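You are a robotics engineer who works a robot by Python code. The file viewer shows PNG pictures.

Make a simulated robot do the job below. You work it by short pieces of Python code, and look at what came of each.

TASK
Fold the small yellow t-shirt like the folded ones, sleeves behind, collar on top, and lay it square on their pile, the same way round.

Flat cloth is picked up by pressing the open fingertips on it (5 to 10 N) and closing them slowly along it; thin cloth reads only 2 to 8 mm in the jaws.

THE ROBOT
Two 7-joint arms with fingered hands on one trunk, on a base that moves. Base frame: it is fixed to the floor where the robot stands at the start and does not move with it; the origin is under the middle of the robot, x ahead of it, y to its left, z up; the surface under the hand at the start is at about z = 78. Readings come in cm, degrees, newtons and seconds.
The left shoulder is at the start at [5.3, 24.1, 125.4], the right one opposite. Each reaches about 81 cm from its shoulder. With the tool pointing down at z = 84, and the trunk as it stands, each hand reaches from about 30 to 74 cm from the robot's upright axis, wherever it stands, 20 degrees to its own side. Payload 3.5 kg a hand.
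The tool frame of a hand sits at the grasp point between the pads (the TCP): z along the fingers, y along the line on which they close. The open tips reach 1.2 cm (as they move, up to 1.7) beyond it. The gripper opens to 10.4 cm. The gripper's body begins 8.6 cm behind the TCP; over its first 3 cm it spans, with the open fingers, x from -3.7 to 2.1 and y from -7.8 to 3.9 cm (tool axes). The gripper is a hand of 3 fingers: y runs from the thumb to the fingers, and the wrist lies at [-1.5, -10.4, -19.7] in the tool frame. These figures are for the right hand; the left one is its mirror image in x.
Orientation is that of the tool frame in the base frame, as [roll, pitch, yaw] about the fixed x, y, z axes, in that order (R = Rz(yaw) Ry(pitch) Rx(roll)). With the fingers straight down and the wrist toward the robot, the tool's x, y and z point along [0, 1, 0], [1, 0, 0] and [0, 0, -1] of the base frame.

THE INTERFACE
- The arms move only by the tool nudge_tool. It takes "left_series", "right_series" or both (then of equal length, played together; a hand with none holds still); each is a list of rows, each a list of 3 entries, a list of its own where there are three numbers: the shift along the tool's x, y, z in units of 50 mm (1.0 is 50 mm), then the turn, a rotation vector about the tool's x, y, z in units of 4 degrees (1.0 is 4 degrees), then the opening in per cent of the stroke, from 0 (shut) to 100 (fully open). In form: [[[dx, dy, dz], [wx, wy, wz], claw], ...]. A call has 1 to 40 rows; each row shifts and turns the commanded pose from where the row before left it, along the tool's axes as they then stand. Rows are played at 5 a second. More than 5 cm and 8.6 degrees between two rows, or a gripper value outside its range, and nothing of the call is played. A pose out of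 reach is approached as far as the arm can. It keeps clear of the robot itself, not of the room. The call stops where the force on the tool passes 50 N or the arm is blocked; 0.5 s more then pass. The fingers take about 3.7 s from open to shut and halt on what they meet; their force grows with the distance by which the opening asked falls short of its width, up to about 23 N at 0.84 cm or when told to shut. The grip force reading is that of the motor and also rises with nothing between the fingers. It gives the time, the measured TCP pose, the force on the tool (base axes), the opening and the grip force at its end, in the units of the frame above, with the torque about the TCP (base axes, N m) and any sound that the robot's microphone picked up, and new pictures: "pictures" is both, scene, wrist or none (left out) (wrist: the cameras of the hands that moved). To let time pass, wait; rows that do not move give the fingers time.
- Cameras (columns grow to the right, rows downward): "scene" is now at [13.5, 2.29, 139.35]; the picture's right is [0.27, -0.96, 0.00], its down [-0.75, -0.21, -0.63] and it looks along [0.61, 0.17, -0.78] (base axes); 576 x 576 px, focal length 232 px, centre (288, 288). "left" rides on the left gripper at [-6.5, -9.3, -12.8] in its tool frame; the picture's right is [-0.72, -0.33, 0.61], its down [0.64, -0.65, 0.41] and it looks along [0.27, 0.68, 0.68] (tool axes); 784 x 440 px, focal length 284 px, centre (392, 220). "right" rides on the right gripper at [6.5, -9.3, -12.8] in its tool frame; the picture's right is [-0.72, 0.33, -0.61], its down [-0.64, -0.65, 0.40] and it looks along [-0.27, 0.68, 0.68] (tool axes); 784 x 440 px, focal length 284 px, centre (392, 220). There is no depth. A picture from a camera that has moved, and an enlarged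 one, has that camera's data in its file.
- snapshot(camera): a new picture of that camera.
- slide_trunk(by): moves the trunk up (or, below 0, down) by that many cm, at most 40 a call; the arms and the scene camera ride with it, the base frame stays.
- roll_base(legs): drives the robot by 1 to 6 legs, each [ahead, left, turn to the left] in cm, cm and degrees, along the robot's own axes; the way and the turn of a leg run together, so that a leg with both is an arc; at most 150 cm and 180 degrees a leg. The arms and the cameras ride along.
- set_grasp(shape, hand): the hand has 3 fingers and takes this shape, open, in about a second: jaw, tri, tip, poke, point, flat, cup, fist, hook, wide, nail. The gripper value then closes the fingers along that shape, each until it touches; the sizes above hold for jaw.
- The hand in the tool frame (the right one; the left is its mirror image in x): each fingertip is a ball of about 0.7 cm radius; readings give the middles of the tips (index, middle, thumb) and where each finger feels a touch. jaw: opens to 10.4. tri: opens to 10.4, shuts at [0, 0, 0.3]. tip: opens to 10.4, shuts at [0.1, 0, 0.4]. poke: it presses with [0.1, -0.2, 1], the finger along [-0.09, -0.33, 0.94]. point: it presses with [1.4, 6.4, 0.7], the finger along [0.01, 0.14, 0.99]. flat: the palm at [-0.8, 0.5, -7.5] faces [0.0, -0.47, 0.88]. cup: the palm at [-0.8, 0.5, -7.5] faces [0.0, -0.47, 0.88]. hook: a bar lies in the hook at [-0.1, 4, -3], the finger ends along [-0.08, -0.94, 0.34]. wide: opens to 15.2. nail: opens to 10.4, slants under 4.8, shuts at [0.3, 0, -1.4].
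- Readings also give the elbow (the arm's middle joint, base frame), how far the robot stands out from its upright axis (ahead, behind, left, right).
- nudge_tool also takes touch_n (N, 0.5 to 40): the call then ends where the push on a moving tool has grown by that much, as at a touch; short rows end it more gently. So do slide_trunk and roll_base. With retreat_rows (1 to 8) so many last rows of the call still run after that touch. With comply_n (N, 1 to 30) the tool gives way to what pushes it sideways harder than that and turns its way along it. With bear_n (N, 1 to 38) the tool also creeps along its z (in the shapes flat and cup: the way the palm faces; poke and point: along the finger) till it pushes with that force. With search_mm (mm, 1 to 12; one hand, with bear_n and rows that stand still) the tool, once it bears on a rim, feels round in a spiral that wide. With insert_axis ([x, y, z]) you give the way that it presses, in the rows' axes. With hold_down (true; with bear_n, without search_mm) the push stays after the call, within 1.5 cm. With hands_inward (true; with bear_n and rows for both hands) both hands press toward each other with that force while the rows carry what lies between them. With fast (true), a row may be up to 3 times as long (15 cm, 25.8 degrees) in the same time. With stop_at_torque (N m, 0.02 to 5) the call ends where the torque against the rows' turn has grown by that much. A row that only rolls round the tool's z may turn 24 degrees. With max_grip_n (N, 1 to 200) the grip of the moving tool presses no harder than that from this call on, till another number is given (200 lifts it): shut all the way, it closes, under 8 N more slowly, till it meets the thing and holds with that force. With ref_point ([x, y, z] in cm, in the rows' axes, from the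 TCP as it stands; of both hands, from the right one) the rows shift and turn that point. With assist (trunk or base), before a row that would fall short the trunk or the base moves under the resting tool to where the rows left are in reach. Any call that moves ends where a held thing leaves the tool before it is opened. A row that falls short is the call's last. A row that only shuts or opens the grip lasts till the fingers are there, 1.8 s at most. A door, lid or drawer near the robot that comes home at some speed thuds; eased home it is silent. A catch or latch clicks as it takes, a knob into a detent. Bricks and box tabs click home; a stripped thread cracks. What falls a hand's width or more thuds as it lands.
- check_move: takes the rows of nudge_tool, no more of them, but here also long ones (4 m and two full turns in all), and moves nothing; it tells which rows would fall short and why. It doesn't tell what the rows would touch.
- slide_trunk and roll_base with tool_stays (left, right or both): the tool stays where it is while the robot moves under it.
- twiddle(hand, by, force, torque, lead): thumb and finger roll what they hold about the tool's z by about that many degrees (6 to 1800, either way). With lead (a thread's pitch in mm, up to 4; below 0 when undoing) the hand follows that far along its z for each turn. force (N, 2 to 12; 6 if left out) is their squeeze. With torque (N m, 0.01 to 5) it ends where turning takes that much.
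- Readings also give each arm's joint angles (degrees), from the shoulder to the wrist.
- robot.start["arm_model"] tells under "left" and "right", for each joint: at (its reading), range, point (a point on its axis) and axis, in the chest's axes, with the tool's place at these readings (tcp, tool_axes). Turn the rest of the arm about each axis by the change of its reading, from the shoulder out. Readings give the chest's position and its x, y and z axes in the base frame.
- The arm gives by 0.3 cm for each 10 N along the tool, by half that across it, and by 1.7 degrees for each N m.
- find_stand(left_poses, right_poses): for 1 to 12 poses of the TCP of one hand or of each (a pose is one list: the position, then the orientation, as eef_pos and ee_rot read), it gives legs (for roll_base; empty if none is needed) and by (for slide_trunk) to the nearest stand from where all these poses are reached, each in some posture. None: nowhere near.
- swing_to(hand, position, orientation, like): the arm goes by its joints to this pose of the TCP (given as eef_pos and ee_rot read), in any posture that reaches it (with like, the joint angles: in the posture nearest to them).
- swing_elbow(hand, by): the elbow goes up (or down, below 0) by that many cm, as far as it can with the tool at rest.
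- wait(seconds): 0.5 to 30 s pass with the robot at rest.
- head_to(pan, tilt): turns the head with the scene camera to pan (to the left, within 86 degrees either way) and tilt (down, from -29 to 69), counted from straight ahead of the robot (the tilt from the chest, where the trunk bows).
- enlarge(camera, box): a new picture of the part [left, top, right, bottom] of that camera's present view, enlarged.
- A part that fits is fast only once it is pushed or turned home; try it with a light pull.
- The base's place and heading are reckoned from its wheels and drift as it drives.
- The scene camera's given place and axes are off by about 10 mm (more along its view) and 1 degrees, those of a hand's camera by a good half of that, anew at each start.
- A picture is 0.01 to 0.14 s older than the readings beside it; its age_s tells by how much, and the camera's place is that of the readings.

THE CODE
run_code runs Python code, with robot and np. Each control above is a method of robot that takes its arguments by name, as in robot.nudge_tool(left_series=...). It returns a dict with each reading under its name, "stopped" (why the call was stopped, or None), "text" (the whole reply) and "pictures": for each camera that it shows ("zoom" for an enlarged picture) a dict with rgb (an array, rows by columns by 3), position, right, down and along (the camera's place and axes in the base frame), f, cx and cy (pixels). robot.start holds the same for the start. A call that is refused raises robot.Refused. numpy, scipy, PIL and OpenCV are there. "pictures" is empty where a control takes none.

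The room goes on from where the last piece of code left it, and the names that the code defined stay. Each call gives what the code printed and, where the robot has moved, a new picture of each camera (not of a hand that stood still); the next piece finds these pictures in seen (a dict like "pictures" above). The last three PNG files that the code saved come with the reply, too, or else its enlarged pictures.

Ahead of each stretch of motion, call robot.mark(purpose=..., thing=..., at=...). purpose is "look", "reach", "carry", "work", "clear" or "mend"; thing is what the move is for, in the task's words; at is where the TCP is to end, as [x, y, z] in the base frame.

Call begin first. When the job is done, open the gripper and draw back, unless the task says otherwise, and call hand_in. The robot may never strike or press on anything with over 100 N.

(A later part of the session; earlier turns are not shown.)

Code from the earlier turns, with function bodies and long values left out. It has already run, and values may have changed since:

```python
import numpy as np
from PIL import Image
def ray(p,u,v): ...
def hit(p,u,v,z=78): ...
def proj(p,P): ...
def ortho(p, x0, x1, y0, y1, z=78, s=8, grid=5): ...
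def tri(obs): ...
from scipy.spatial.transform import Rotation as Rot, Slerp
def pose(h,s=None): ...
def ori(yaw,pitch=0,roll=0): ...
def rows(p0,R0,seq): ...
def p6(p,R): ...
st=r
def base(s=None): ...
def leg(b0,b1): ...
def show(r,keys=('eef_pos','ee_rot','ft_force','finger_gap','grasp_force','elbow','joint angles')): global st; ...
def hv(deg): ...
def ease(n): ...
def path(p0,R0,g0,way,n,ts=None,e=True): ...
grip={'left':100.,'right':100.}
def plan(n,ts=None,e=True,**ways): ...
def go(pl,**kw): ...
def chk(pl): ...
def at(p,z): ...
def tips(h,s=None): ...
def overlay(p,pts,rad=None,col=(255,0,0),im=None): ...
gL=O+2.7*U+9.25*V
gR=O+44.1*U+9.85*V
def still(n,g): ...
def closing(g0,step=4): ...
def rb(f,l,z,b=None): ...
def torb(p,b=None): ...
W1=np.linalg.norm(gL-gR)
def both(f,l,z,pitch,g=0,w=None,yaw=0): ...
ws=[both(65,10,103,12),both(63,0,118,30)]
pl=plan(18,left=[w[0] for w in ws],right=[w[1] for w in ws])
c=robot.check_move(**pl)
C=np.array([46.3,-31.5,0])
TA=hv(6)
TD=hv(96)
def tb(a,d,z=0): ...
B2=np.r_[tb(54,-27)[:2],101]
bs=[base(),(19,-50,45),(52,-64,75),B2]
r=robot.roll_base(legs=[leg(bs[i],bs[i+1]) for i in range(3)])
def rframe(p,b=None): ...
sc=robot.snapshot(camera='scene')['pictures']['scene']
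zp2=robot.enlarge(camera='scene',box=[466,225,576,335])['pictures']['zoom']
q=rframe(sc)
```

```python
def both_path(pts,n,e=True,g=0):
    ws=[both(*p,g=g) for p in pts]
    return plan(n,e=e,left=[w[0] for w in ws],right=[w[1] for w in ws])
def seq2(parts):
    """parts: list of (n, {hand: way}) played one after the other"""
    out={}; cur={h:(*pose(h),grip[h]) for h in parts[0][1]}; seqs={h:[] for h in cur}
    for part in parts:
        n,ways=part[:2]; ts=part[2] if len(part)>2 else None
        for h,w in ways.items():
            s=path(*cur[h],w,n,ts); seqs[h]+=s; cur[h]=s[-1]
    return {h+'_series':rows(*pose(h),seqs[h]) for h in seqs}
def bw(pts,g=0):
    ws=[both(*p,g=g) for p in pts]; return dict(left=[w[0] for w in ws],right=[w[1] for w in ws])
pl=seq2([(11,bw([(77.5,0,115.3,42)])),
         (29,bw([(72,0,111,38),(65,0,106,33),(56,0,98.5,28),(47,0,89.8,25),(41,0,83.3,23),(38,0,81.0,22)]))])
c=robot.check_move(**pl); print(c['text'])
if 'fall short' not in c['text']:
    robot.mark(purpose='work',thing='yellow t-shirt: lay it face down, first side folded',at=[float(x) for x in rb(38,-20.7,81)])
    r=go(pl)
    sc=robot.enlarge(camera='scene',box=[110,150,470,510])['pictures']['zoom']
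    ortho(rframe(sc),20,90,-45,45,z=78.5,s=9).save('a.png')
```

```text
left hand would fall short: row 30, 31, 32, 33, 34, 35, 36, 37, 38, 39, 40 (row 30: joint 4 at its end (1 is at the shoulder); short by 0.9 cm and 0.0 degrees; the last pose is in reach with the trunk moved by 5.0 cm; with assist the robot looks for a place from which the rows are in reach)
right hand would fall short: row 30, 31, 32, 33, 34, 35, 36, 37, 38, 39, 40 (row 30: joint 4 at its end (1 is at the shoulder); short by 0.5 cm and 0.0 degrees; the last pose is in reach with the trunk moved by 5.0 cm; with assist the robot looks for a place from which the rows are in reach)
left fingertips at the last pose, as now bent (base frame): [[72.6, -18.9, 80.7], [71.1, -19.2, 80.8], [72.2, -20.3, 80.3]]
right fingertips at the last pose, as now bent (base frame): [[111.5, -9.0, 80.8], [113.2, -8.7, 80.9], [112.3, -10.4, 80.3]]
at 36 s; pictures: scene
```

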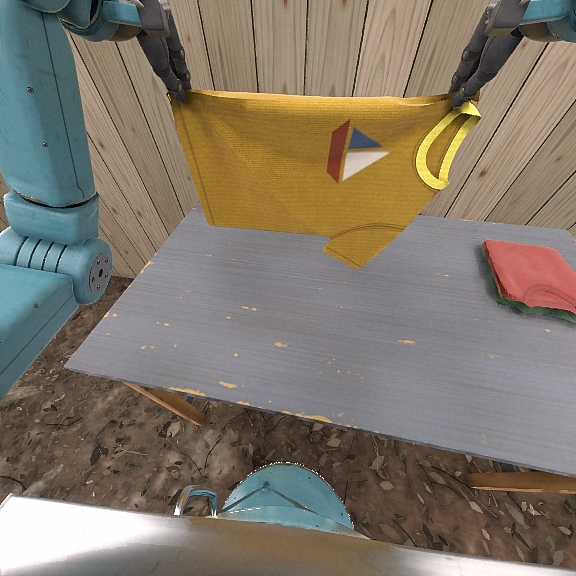

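```python
robot.mark(purpose='work',thing='yellow t-shirt: lay it face down, first side folded',at=[float(x) for x in rb(38.5,-20.7,81)])
r=robot.slide_trunk(by=6,tool_stays='both'); show(r)
pl=seq2([(11,bw([(77.5,0,115.3,42)])),
         (29,bw([(72,0,111,38),(65,0,106,33),(56,0,98.5,28),(47,0,89.8,25),(41.3,0,83.3,23),(38.5,0,81.0,22)]))])
c=robot.check_move(**pl); print(c['text'])
if 'fall short' not in c['text']:
    r=go(pl)
    sc=robot.enlarge(camera='scene',box=[110,150,470,510])['pictures']['zoom']
    ortho(rframe(sc),20,90,-45,45,z=78.5,s=9).save('a.png')
```

```text
stopped: None | t 37.3 | base [101.51, -51.5, 104.0] | trunk [-27.9, 47.5] | chest [100.06, -46.59, 118.61] | out [67.0, 24.0, 39.0, 46.0]
  left {'eef_pos': [66.12, 5.24, 117.9], 'ee_rot': [150.1, -0.1, -166.3], 'ft_force': [0.2, -0.1, -1.0], 'finger_gap': 0.0, 'grasp_force': 22.9, 'elbow': [61.8, -26.7, 106.2], 'joint angles': [68.4, 18.0, -19.3, 106.6, 14.6, -93.8, 22.9]}
  right {'eef_pos': [106.3, 15.35, 117.88], 'ee_rot': [150.3, -0.2, -166.2], 'ft_force': [-0.1, -0.1, 0.3], 'finger_gap': 0.0, 'grasp_force': 23.1, 'elbow': [130.6, -10.8, 110.3], 'joint angles': [75.7, 30.9, -34.3, 105.8, 25.7, -87.9, 37.3]}
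every row is in reach
left fingertips at the last pose, as now bent (base frame): [[72.5, -18.5, 80.8], [71.0, -18.7, 80.8], [72.1, -19.8, 80.4]]
right fingertips at the last pose, as now bent (base frame): [[111.4, -8.6, 80.9], [113.2, -8.2, 80.9], [112.2, -9.9, 80.4]]
stopped: None | t 45.8 | base [101.51, -51.5, 104.0] | trunk [-27.9, 47.5] | chest [100.05, -46.58, 118.53] | out [42.0, 24.0, 44.0, 53.0]
  left {'eef_pos': [72.02, -19.21, 80.99], 'ee_rot': [158.0, -0.1, -166.1], 'ft_force': [0.5, 0.0, -0.6], 'finger_gap': 0.0, 'grasp_force': 23.0, 'elbow': [65.5, -62.4, 92.6], 'joint angles': [-17.0, 28.1, -20.7, 136.4, -22.6, -53.9, 43.7]}
  right {'eef_pos': [112.28, -9.18, 81.11], 'ee_rot': [157.8, 0.2, -166.0], 'ft_force': [0.3, 0.6, 0.2], 'finger_gap': 0.0, 'grasp_force': 22.7, 'elbow': [144.3, -34.4, 97.3], 'joint angles': [1.1, 50.1, -45.1, 136.3, -28.2, -65.5, 72.0]}
  extra {"left joints allow a turn about the tool's z of": [310.0, -40.0], "right joints allow a turn about the tool's z of": [90.0, -310.0]}
at 46 s; pictures: scene, right, left, a.png
```

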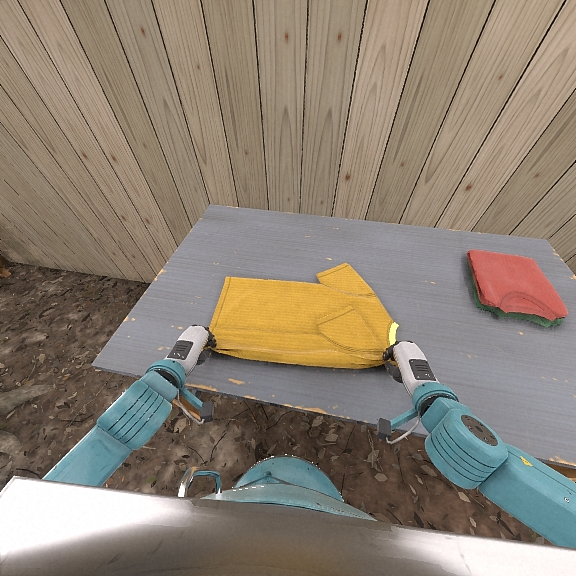

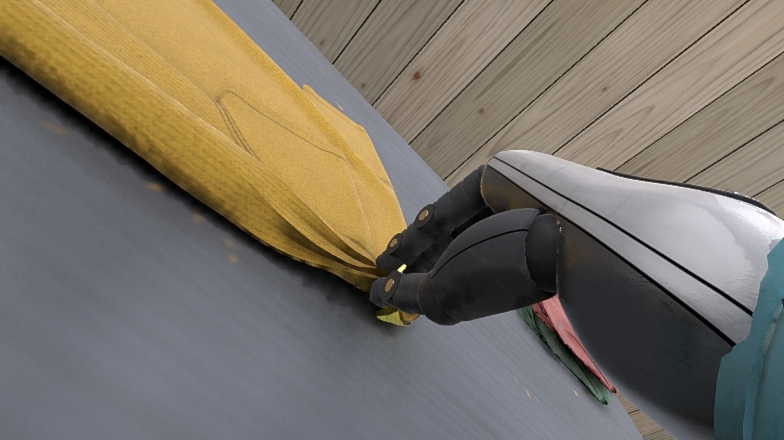

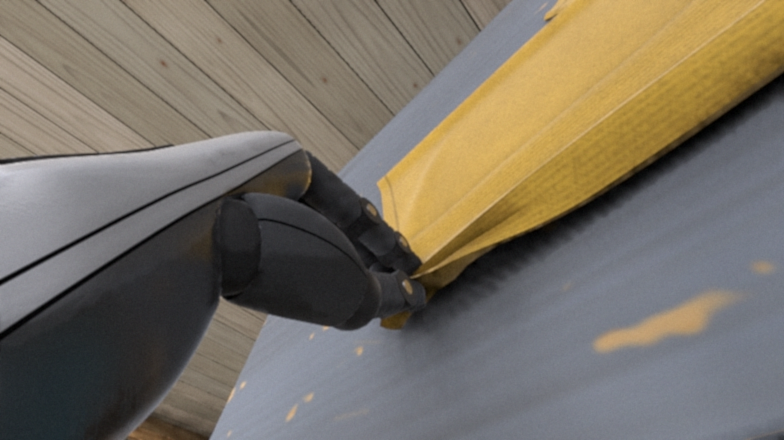

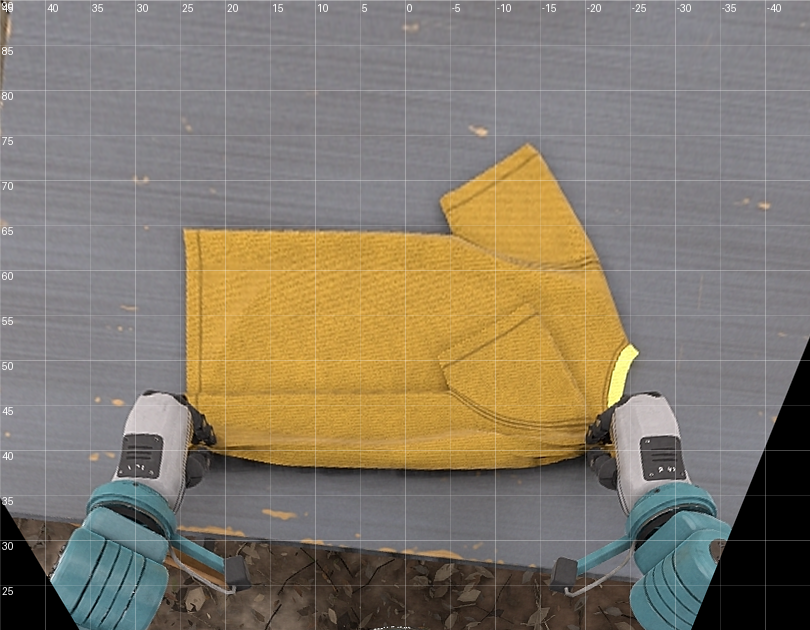

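```python
robot.mark(purpose='clear',thing='yellow t-shirt',at=[float(x) for x in rb(50,-20.7,90)])
pl=seq2([(2,bw([(38.3,0,80.8,21)],g=18)),(3,bw([(38.0,0,81.0,19)],g=36)),
         (12,bw([(38.3,0,83.8,14),(42,0,87.5,7),(51,0,90,0)],g=36))])
c=robot.check_move(**pl); print(c['text'])
if 'fall short' not in c['text']:
    r=go(pl)
    sc=robot.enlarge(camera='scene',box=[150,190,450,440])['pictures']['zoom']; Image.fromarray(sc['rgb']).save('b.png')
    ortho(rframe(sc),25,80,-35,35,z=78.5,s=12).save('a.png')
```

```text
every row is in reach
left fingertips at the last pose, as now bent (base frame): [[69.6, -6.4, 89.5], [68.1, -6.7, 89.5], [69.2, -7.8, 89.6]]
right fingertips at the last pose, as now bent (base frame): [[108.4, 3.5, 89.4], [110.2, 3.9, 89.5], [109.3, 2.1, 89.5]]
stopped: None | t 49.8 | base [101.51, -51.5, 104.0] | trunk [-27.9, 47.5] | chest [100.05, -46.59, 118.52] | out [58.0, 24.0, 41.0, 49.0]
  left {'eef_pos': [69.13, -6.99, 90.03], 'ee_rot': [-180.0, -0.1, -166.3], 'ft_force': [0.9, -0.3, -0.4], 'finger_gap': 3.74, 'grasp_force': 0.0, 'elbow': [63.2, -39.0, 93.3], 'joint angles': [32.4, 21.1, -19.3, 118.9, 15.0, -98.8, 26.7]}
  right {'eef_pos': [109.29, 3.04, 89.88], 'ee_rot': [-179.7, -0.2, -165.9], 'ft_force': [-0.1, 0.5, -0.5], 'finger_gap': 3.85, 'grasp_force': 0.1, 'elbow': [135.8, -19.4, 98.9], 'joint angles': [42.6, 37.8, -36.9, 118.1, 27.9, -90.7, 44.8]}
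  extra {"left joints allow a turn about the tool's z of": [210.0, -60.0], "right joints allow a turn about the tool's z of": [40.0, -210.0]}
at 50 s; pictures: scene, right, left, b.png, a.png
```

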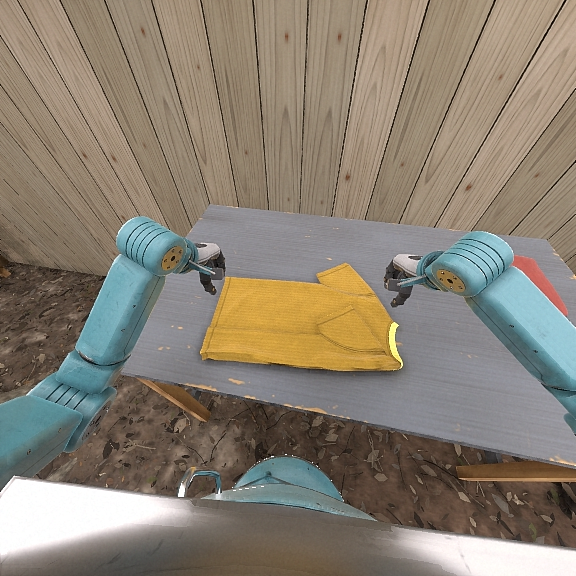

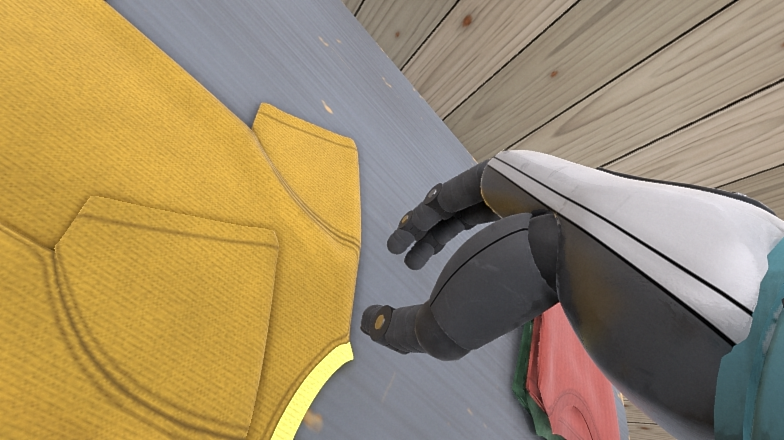

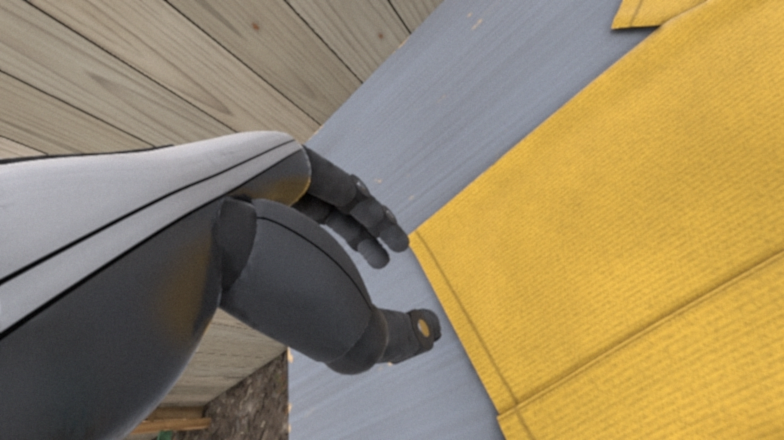

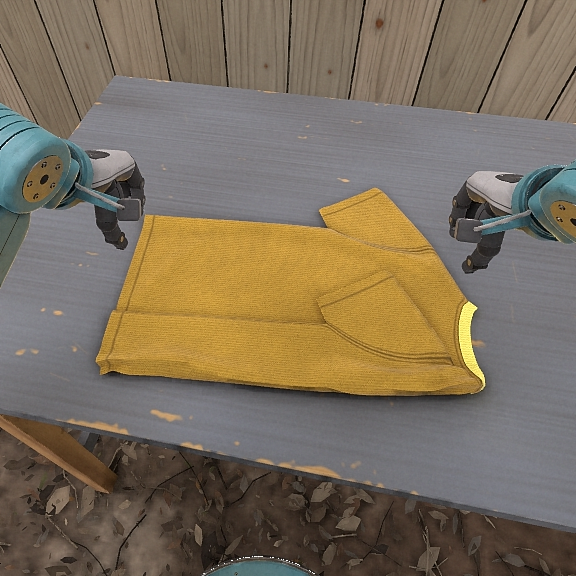

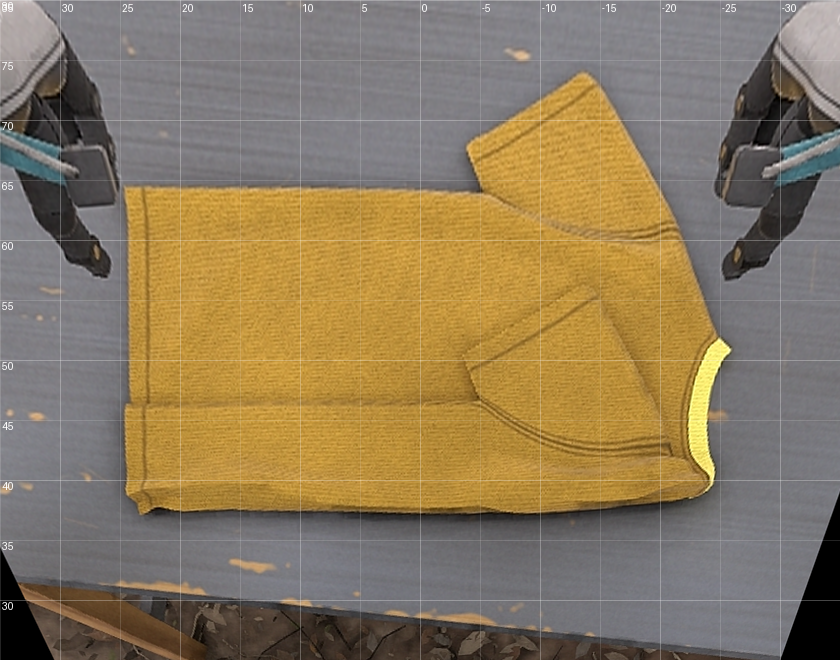

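```python
Image.fromarray(robot.enlarge(camera='scene',box=[345,312,415,382])['pictures']['zoom']['rgb']).save('a.png')
Image.fromarray(robot.enlarge(camera='scene',box=[190,310,260,380])['pictures']['zoom']['rgb']).save('b.png')
pL=robot.snapshot(camera='left')['pictures']['left']; pR=robot.snapshot(camera='right')['pictures']['right']
a=ortho(rframe(pL),40,80,-8,32,z=78.5,s=13); b=ortho(rframe(pR),40,80,-32,8,z=78.5,s=13)
im=Image.new('RGB',(a.width+b.width,a.height)); im.paste(a,(0,0)); im.paste(b,(a.width,0)); im.save('c.png')
```

```text
at 50 s; pictures: a.png, b.png, c.png
```

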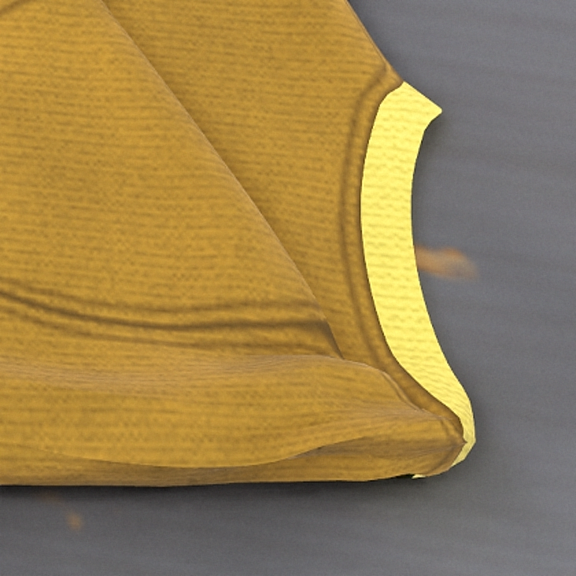

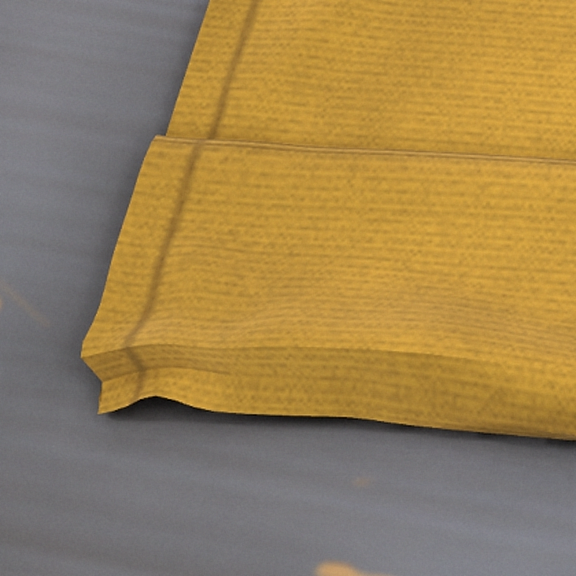

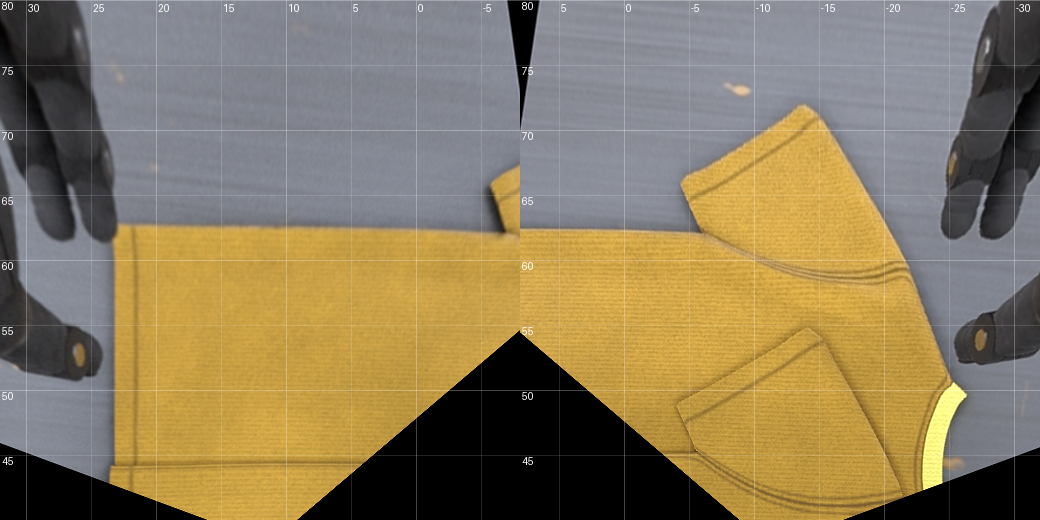

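```python
H=base()[2]
q=rframe(robot.snapshot(camera='scene')['pictures']['scene'])
for zz in (81.5,82.5): print('pile fold-end width',np.linalg.norm(hit(q,468,251,zz)-hit(q,531,258,zz)).round(1))
robot.mark(purpose='reach',thing='yellow t-shirt: far hem corner and sleeve',at=[float(x) for x in rb(68.2,-13,79.3)])
pl=plan(11,ts=[0,.65,1],left=[(rb(58.5,21.1,85),ori(H),28),(rb(60.0,21.2,80.7),ori(H),26)],right=[(rb(65.5,-14.2,85.5),ori(H),28),(rb(68.2,-13.0,80.7),ori(H),26)])
c=robot.check_move(**pl); print(c['text'])
if 'fall short' not in c['text']:
    r=go(pl)
    r=go(dict(left_series=still(7,26),right_series=still(7,26)),bear_n=7)
    Image.fromarray(robot.enlarge(camera='left',box=[280,170,560,380])['pictures']['zoom']['rgb']).save('a.png')
    Image.fromarray(robot.enlarge(camera='right',box=[230,170,510,380])['pictures']['zoom']['rgb']).save('b.png')
```

```text
pile fold-end width 18.9
pile fold-end width 18.5
every row is in reach
left fingertips at the last pose, as now bent (base frame): [[66.3, 4.1, 80.3], [64.7, 3.7, 80.4], [67.0, -1.1, 80.4]]
right fingertips at the last pose, as now bent (base frame): [[96.4, 20.2, 80.4], [98.1, 20.6, 80.4], [98.3, 15.2, 80.5]]
stopped: None | t 52.5 | base [101.51, -51.5, 104.0] | trunk [-27.9, 47.5] | chest [100.05, -46.59, 118.52] | out [74.0, 24.0, 38.0, 34.0]
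  left {'eef_pos': [66.37, 1.5, 80.67], 'ee_rot': [-179.9, 0.4, -165.7], 'ft_force': [0.2, 0.1, 0.0], 'finger_gap': 2.83, 'grasp_force': 0.1, 'elbow': [65.0, -36.1, 93.9], 'joint angles': [37.3, 16.4, -21.8, 87.5, 12.5, -74.1, 21.6]}
  right {'eef_pos': [97.63, 17.85, 80.79], 'ee_rot': [-180.0, -0.2, -165.9], 'ft_force': [-0.4, 0.5, -0.2], 'finger_gap': 2.8, 'grasp_force': 0.0, 'elbow': [119.0, -13.9, 101.7], 'joint angles': [61.3, 7.8, -44.8, 52.4, 19.6, -59.8, 32.6]}
  extra {"left joints allow a turn about the tool's z of": [90.0, -100.0], "right joints allow a turn about the tool's z of": [40.0, -40.0]}
stopped: None | t 54.5 | base [101.51, -51.5, 104.0] | trunk [-27.9, 47.5] | chest [100.1, -46.73, 118.55] | out [74.0, 24.0, 38.0, 33.0]
  left {'eef_pos': [66.39, 1.56, 79.44], 'ee_rot': [179.7, 0.4, -165.7], 'ft_force': [0.4, -0.3, 7.4], 'finger_gap': 2.48, 'grasp_force': 0.1, 'elbow': [65.3, -36.3, 93.7], 'joint angles': [36.6, 16.1, -22.0, 85.5, 11.9, -71.3, 21.6]}
  right {'eef_pos': [97.6, 17.88, 79.33], 'ee_rot': [179.8, -0.3, -165.9], 'ft_force': [0.4, -0.5, 8.9], 'finger_gap': 2.62, 'grasp_force': 0.0, 'elbow': [118.4, -14.1, 101.5], 'joint angles': [61.0, 6.6, -44.9, 48.7, 19.2, -56.5, 32.1]}
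  extra {'left_mean force': [0.53, -0.18, 2.53], 'right_mean force': [-0.02, 0.27, 2.61], "left joints allow a turn about the tool's z of": [90.0, -100.0], "right joints allow a turn about the tool's z of": [40.0, -40.0]}
at 54 s; pictures: scene, right, left, a.png, b.png
```

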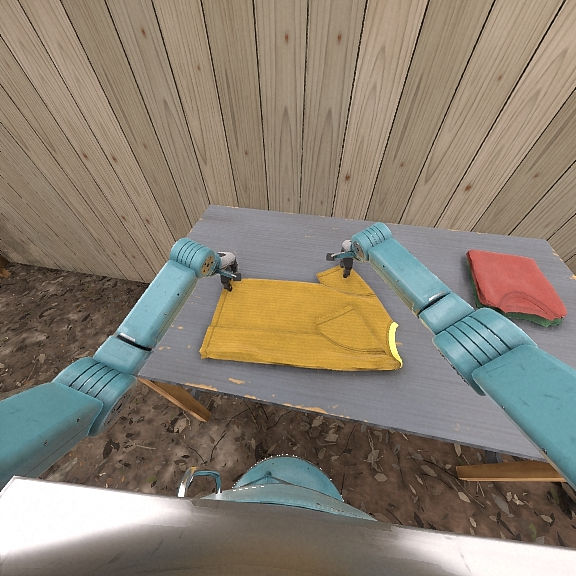

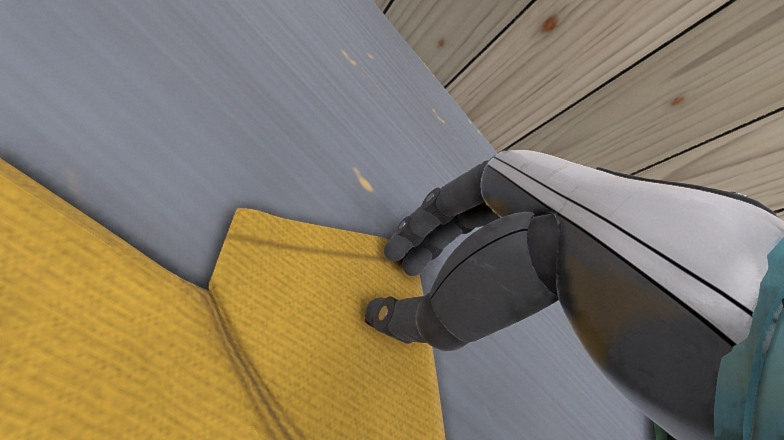

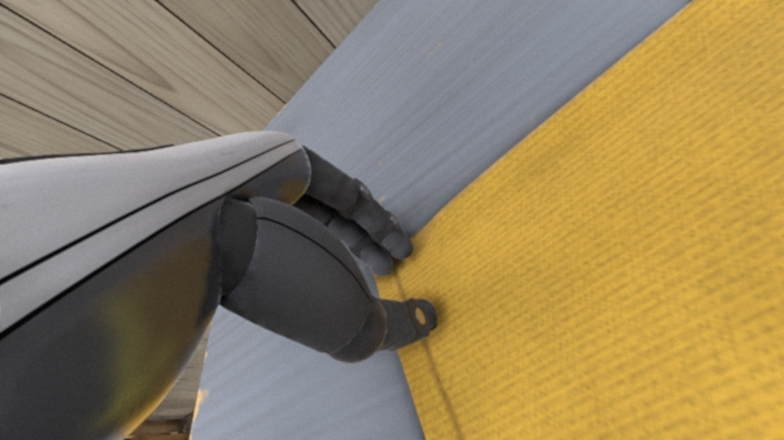

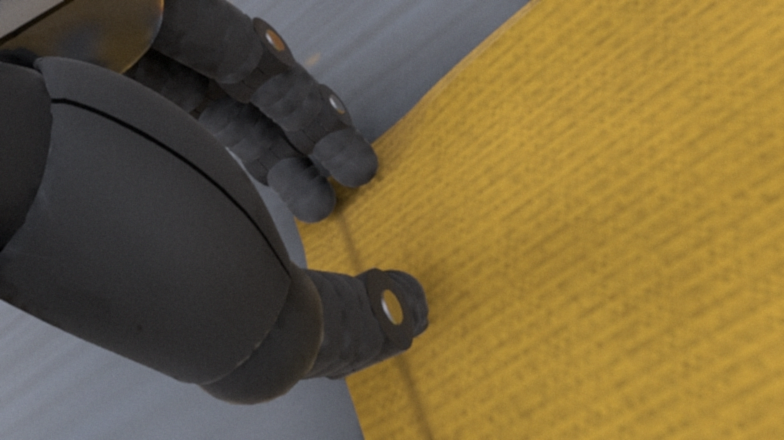

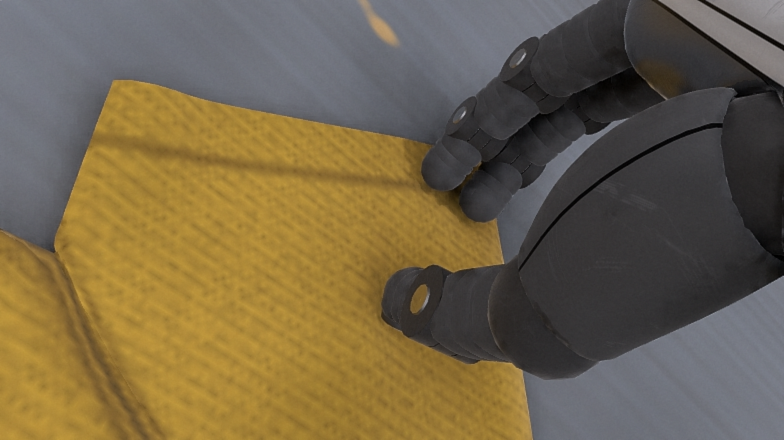

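```python
cl=[[[0,-d/5,0],[0,0,0],float(g)] for g,d in [(22,.15),(18,.2),(14,.2),(0,.25),(0,.3),(0,.15),(0,0),(0,0),(0,0)]]
r=go(dict(left_series=cl,right_series=cl),bear_n=7); print(r['left_fingertips'],r['right_fingertips'],torb(pose('left')[0]),torb(pose('right')[0]))
Image.fromarray(robot.enlarge(camera='left',box=[280,170,560,380])['pictures']['zoom']['rgb']).save('a.png')
Image.fromarray(robot.enlarge(camera='right',box=[230,170,510,380])['pictures']['zoom']['rgb']).save('b.png')
```

```text
stopped: None | t 56.8 | base [101.51, -51.5, 104.0] | trunk [-27.9, 47.5] | chest [100.09, -46.71, 118.54] | out [72.0, 24.0, 39.0, 34.0]
  left {'eef_pos': [66.7, 0.46, 79.29], 'ee_rot': [179.4, 0.5, -165.7], 'ft_force': [-0.6, 1.4, 8.6], 'finger_gap': 0.7, 'grasp_force': 22.9, 'elbow': [65.2, -37.5, 93.2], 'joint angles': [34.2, 16.8, -21.8, 88.9, 11.5, -71.9, 22.3]}
  right {'eef_pos': [97.84, 16.81, 79.17], 'ee_rot': [179.4, -0.4, -165.9], 'ft_force': [-1.7, 0.8, 8.4], 'finger_gap': 0.45, 'grasp_force': 22.7, 'elbow': [119.6, -14.7, 100.4], 'joint angles': [58.2, 8.6, -45.0, 54.9, 17.8, -58.6, 34.1]}
  extra {'left_mean force': [0.88, 1.51, 8.09], 'right_mean force': [0.06, 2.1, 7.98], "left joints allow a turn about the tool's z of": [90.0, -100.0], "right joints allow a turn about the tool's z of": [40.0, -50.0]}
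[[-0.6, 0.98, 0.34], [1.08, 0.8, 0.24], [-0.15, -0.4, 0.01]] [[0.84, 0.79, 0.32], [-1.05, 0.67, 0.31], [0.12, 0.32, -0.22]] [58.83786712 21.20573254 79.29      ] [ 67.16875442 -12.96469937  79.17      ]
at 57 s; pictures: scene, right, left, a.png, b.png
```

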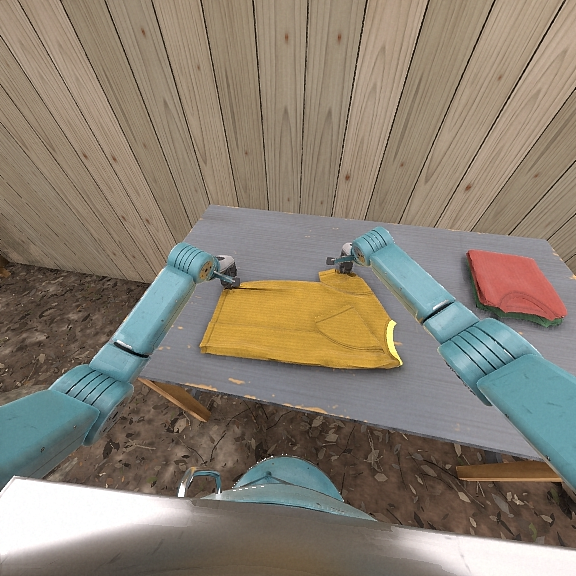

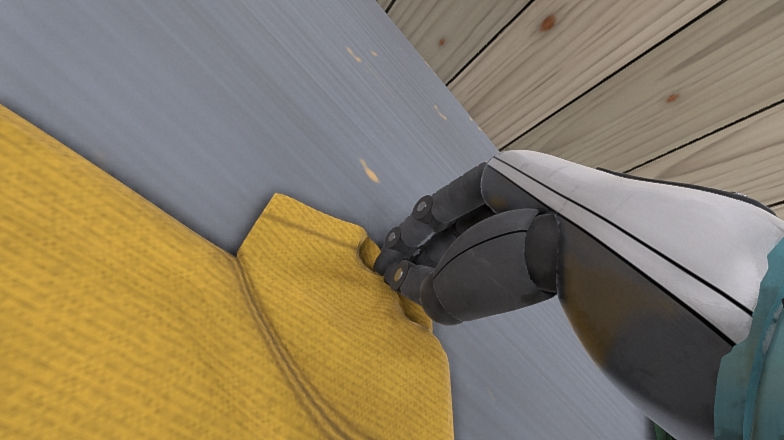

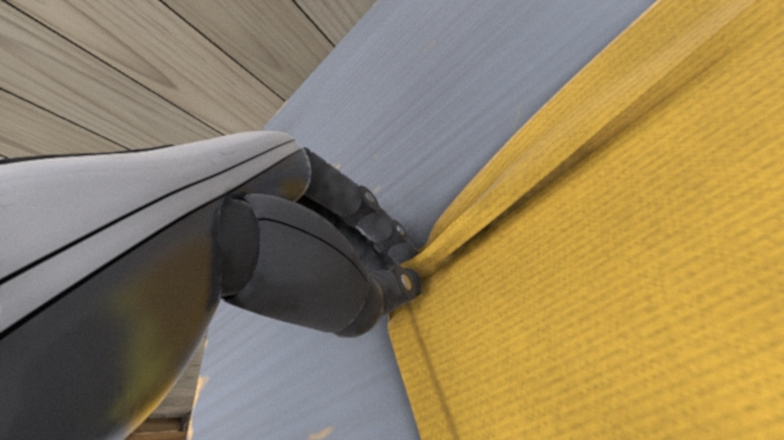

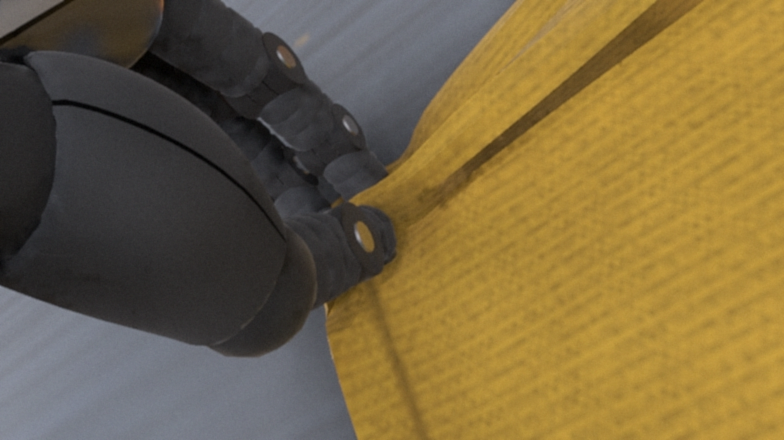

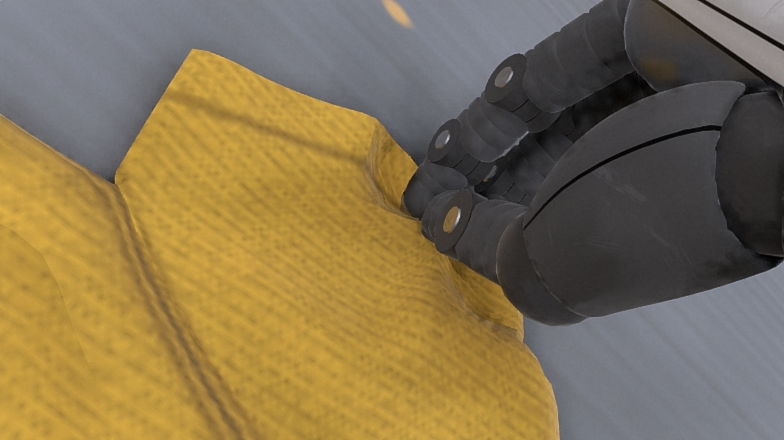

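```python
robot.mark(purpose='work',thing='yellow t-shirt: fold the second side onto the back',at=[float(x) for x in rb(43,-13,81)])
pl=plan(8,ts=[0,.4,1],left=[(rb(58.6,21.2,81.0),ori(H,2),0),(rb(57.0,21.2,83.0),ori(H,8),0)],right=[(rb(66.3,-13,82.0),ori(H,2),0),(rb(62.0,-13,86.5),ori(H,8),0)])
r=go(pl); print(r['left_fingertips'],r['right_fingertips'])
Image.fromarray(robot.enlarge(camera='scene',box=[190,220,420,390])['pictures']['zoom']['rgb']).save('a.png')
```

```text
stopped: stopped in row 4 (right hand): the held thing left the tool; the commanded pose is now the measured one | t 58.6 | base [101.51, -51.51, 104.0] | trunk [-27.9, 47.5] | chest [100.06, -46.59, 118.52] | out [71.0, 24.0, 39.0, 36.0]
  left {'eef_pos': [66.76, 0.04, 80.82], 'ee_rot': [178.1, -0.3, -166.0], 'ft_force': [1.2, 0.0, -0.6], 'finger_gap': 0.21, 'grasp_force': 22.4, 'elbow': [64.9, -38.0, 93.0], 'joint angles': [33.4, 17.6, -21.7, 93.4, 10.7, -74.2, 22.8]}
  right {'eef_pos': [98.3, 15.6, 81.97], 'ee_rot': [177.9, 0.4, -166.2], 'ft_force': [-0.2, 0.2, 0.1], 'finger_gap': 0.0, 'grasp_force': 20.2, 'elbow': [121.6, -15.1, 99.6], 'joint angles': [56.1, 12.2, -44.6, 67.2, 15.9, -65.8, 37.0]}
  extra {"left joints allow a turn about the tool's z of": [100.0, -110.0], "right joints allow a turn about the tool's z of": [60.0, -60.0], 'stopped in row 4 (right hand)': 'the held thing left the tool; the commanded pose is now the measured one'}
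[[-0.01, 0.97, 0.31], [1.21, 0.83, 0.4], [0.38, -0.32, 0.11]] [[0.85, 0.17, 0.22], [-1.08, 0.4, 0.15], [0.02, 0.79, -0.35]]
at 59 s; pictures: scene, right, left, a.png
```

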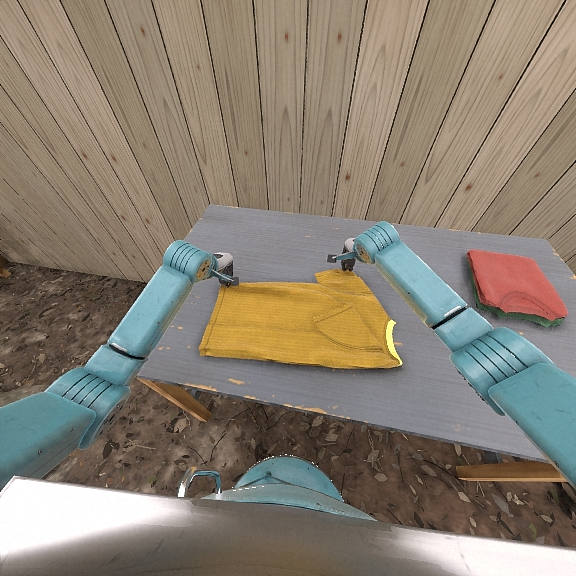

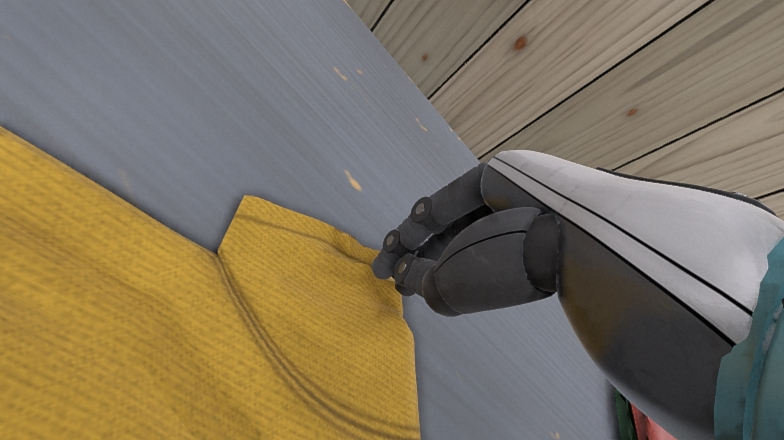

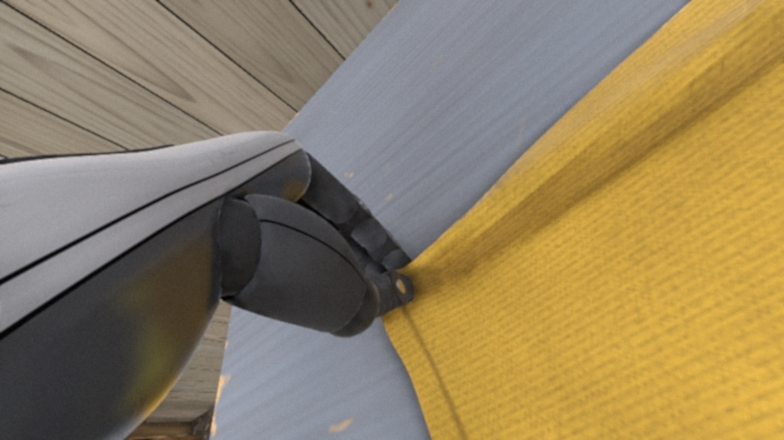

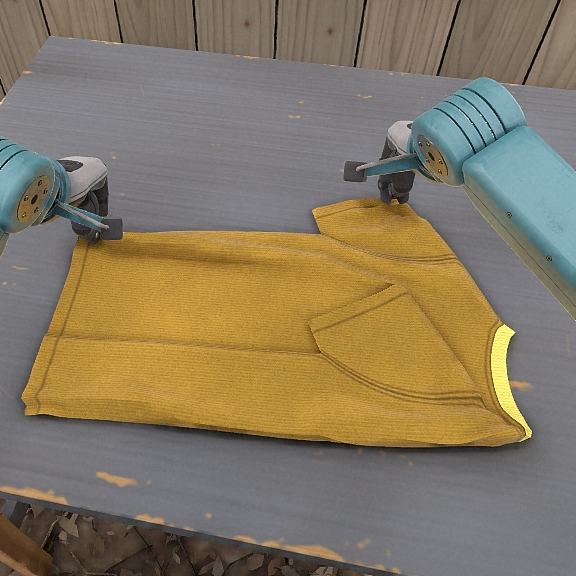

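```python
Image.fromarray(robot.enlarge(camera='left',box=[300,190,520,350])['pictures']['zoom']['rgb']).save('a.png')
Image.fromarray(robot.enlarge(camera='right',box=[270,180,490,340])['pictures']['zoom']['rgb']).save('b.png')
pR=robot.snapshot(camera='right')['pictures']['right']
sc=robot.enlarge(camera='scene',box=[170,210,430,400])['pictures']['zoom']
a=ortho(rframe(sc),30,80,-30,30,z=78.5,s=11); b=ortho(rframe(pR),50,80,-28,2,z=78.5,s=18)
im=Image.new('RGB',(a.width+b.width,a.height)); im.paste(a,(0,0)); im.paste(b,(a.width,0)); im.save('c.png')
print(torb(pose('left')[0]),torb(pose('right')[0]))
```

```text
[58.42553056 21.24670277 80.82      ] [ 65.89311548 -13.12072913  81.97      ]
at 59 s; pictures: a.png, b.png, c.png
```

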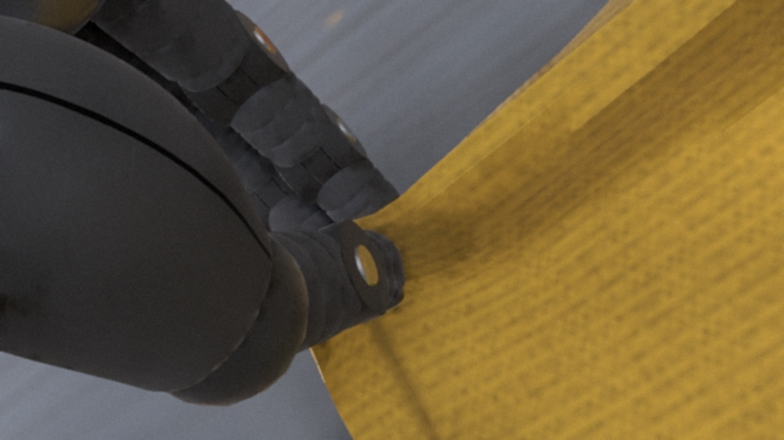

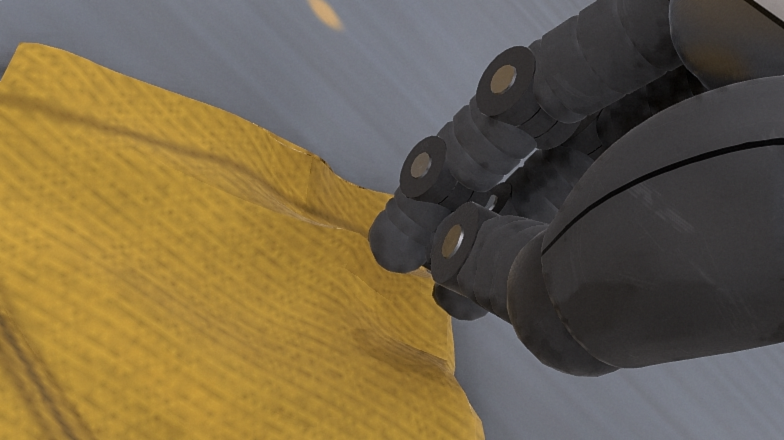

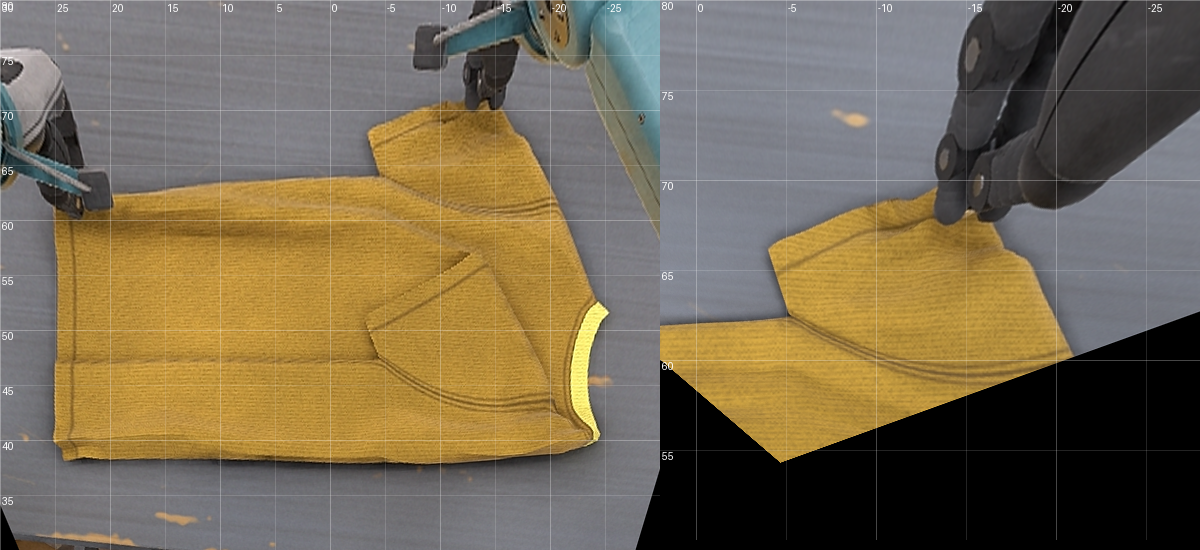

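```python
robot.mark(purpose='mend',thing='yellow t-shirt: grip the sleeve anew',at=[float(x) for x in rb(65.7,-12.8,79.3)])
pl=seq2([(6,dict(right=[(rb(65.7,-12.9,82.2),ori(H),38)])),(4,dict(right=[(rb(65.7,-12.8,80.6),ori(H),38)]))])
pl['left_series']=still(10,0)
r=go(pl,max_grip_n=12); print(r['left_fingertips'],r['right_fingertips'])
r=go(dict(right_series=still(7,38)),bear_n=7); print(r['right_fingertips'])
Image.fromarray(robot.enlarge(camera='right',box=[230,170,510,380])['pictures']['zoom']['rgb']).save('b.png')
```

```text
stopped: None | t 61.1 | base [101.51, -51.5, 104.0] | trunk [-27.9, 47.5] | chest [100.05, -46.58, 118.52] | out [72.0, 24.0, 39.0, 35.0]
  left {'eef_pos': [66.76, 0.04, 80.82], 'ee_rot': [178.1, -0.3, -166.0], 'ft_force': [0.7, 0.3, -0.4], 'finger_gap': 0.03, 'grasp_force': 11.9, 'elbow': [64.9, -37.9, 93.0], 'joint angles': [33.5, 17.6, -21.7, 93.4, 10.7, -74.2, 22.8]}
  right {'eef_pos': [98.04, 15.4, 80.62], 'ee_rot': [179.8, 0.1, -166.2], 'ft_force': [0.1, -0.1, 0.5], 'finger_gap': 3.71, 'grasp_force': 0.1, 'elbow': [120.9, -15.1, 99.7], 'joint angles': [56.4, 10.7, -44.5, 63.4, 16.9, -64.9, 36.0]}
  extra {"left joints allow a turn about the tool's z of": [100.0, -110.0], "right joints allow a turn about the tool's z of": [50.0, -60.0]}
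[[-0.57, 0.84, 0.36], [1.11, 0.77, 0.39], [0.11, -0.44, 0.22]] [[0.58, 2.71, 0.42], [-1.13, 2.7, 0.39], [-0.02, -2.75, 0.38]]
stopped: None | t 62.9 | base [101.51, -51.5, 104.0] | trunk [-27.9, 47.5] | chest [100.07, -46.65, 118.53] | out [72.0, 24.0, 39.0, 35.0]
  left {'eef_pos': [66.77, -0.01, 80.83], 'ee_rot': [178.1, -0.3, -166.0], 'ft_force': [0.6, 0.3, -0.8], 'finger_gap': 0.03, 'grasp_force': 11.3, 'elbow': [64.9, -37.9, 93.0], 'joint angles': [33.4, 17.6, -21.7, 93.3, 10.7, -74.2, 22.8]}
  right {'eef_pos': [97.99, 15.4, 79.33], 'ee_rot': [179.7, 0.0, -166.2], 'ft_force': [0.9, -0.9, 6.6], 'finger_gap': 3.88, 'grasp_force': 0.0, 'elbow': [120.6, -15.3, 99.4], 'joint angles': [55.8, 10.1, -44.7, 61.2, 16.2, -62.4, 35.9]}
  extra {'left_mean force': [0.73, 0.18, -0.55], 'right_mean force': [0.27, -0.04, 2.51], "right joints allow a turn about the tool's z of": [50.0, -50.0]}
[[0.58, 2.71, 0.42], [-1.13, 2.7, 0.39], [-0.05, -2.77, 0.23]]
at 63 s; pictures: scene, right, b.png
```

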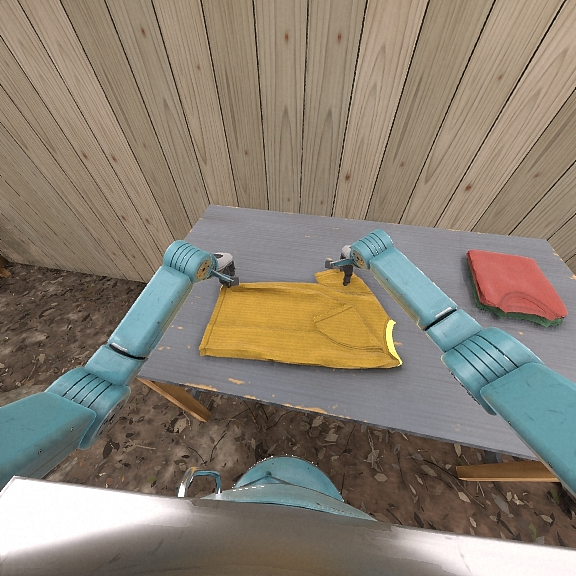

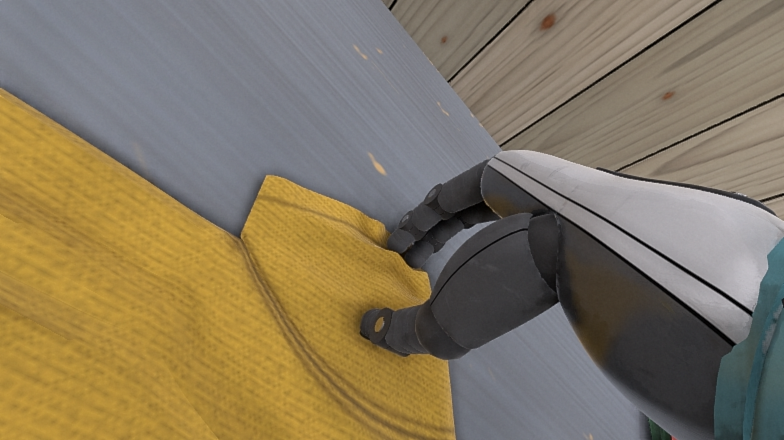

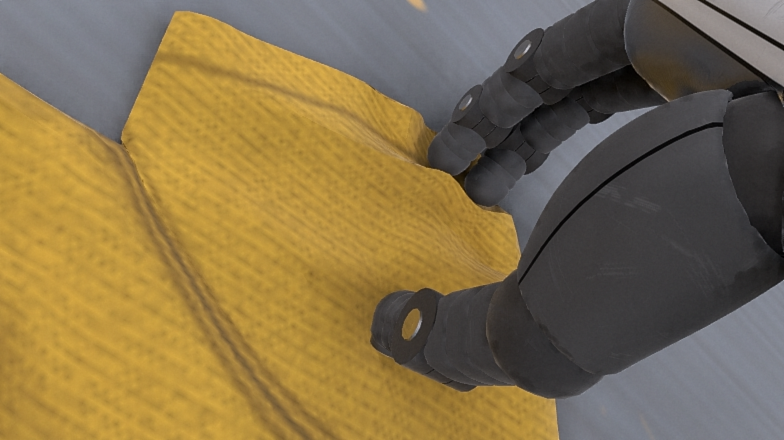

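```python
r=go(dict(right_series=closing(38)),bear_n=7,max_grip_n=12); print(r['right_fingertips'])
Image.fromarray(robot.enlarge(camera='right',box=[230,170,510,380])['pictures']['zoom']['rgb']).save('b.png')
sc=robot.enlarge(camera='scene',box=[170,210,430,400])['pictures']['zoom']
ortho(rframe(sc),30,80,-30,30,z=78.5,s=13).save('a.png')
```

```text
stopped: None | t 65.9 | base [101.51, -51.5, 104.0] | trunk [-27.9, 47.5] | chest [100.06, -46.65, 118.53] | out [71.0, 24.0, 39.0, 35.0]
  left {'eef_pos': [66.76, -0.0, 80.84], 'ee_rot': [178.1, -0.3, -166.0], 'ft_force': [0.7, 0.2, -0.6], 'finger_gap': 0.03, 'grasp_force': 12.3, 'elbow': [64.9, -37.9, 93.1], 'joint angles': [33.4, 17.6, -21.7, 93.3, 10.7, -74.2, 22.8]}
  right {'eef_pos': [97.87, 15.46, 79.19], 'ee_rot': [179.4, -0.2, -166.1], 'ft_force': [0.0, 0.6, 8.3], 'finger_gap': 1.08, 'grasp_force': 11.6, 'elbow': [120.5, -15.4, 99.4], 'joint angles': [55.7, 9.9, -44.6, 60.8, 16.1, -61.7, 35.9]}
  extra {'left_mean force': [0.74, 0.16, -0.56], 'right_mean force': [-0.4, 0.71, 6.48], "right joints allow a turn about the tool's z of": [50.0, -50.0]}
[[0.6, 0.94, 0.29], [-1.13, 1.05, 0.31], [0.09, -0.62, 0.07]]
at 66 s; pictures: scene, right, b.png, a.png
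```

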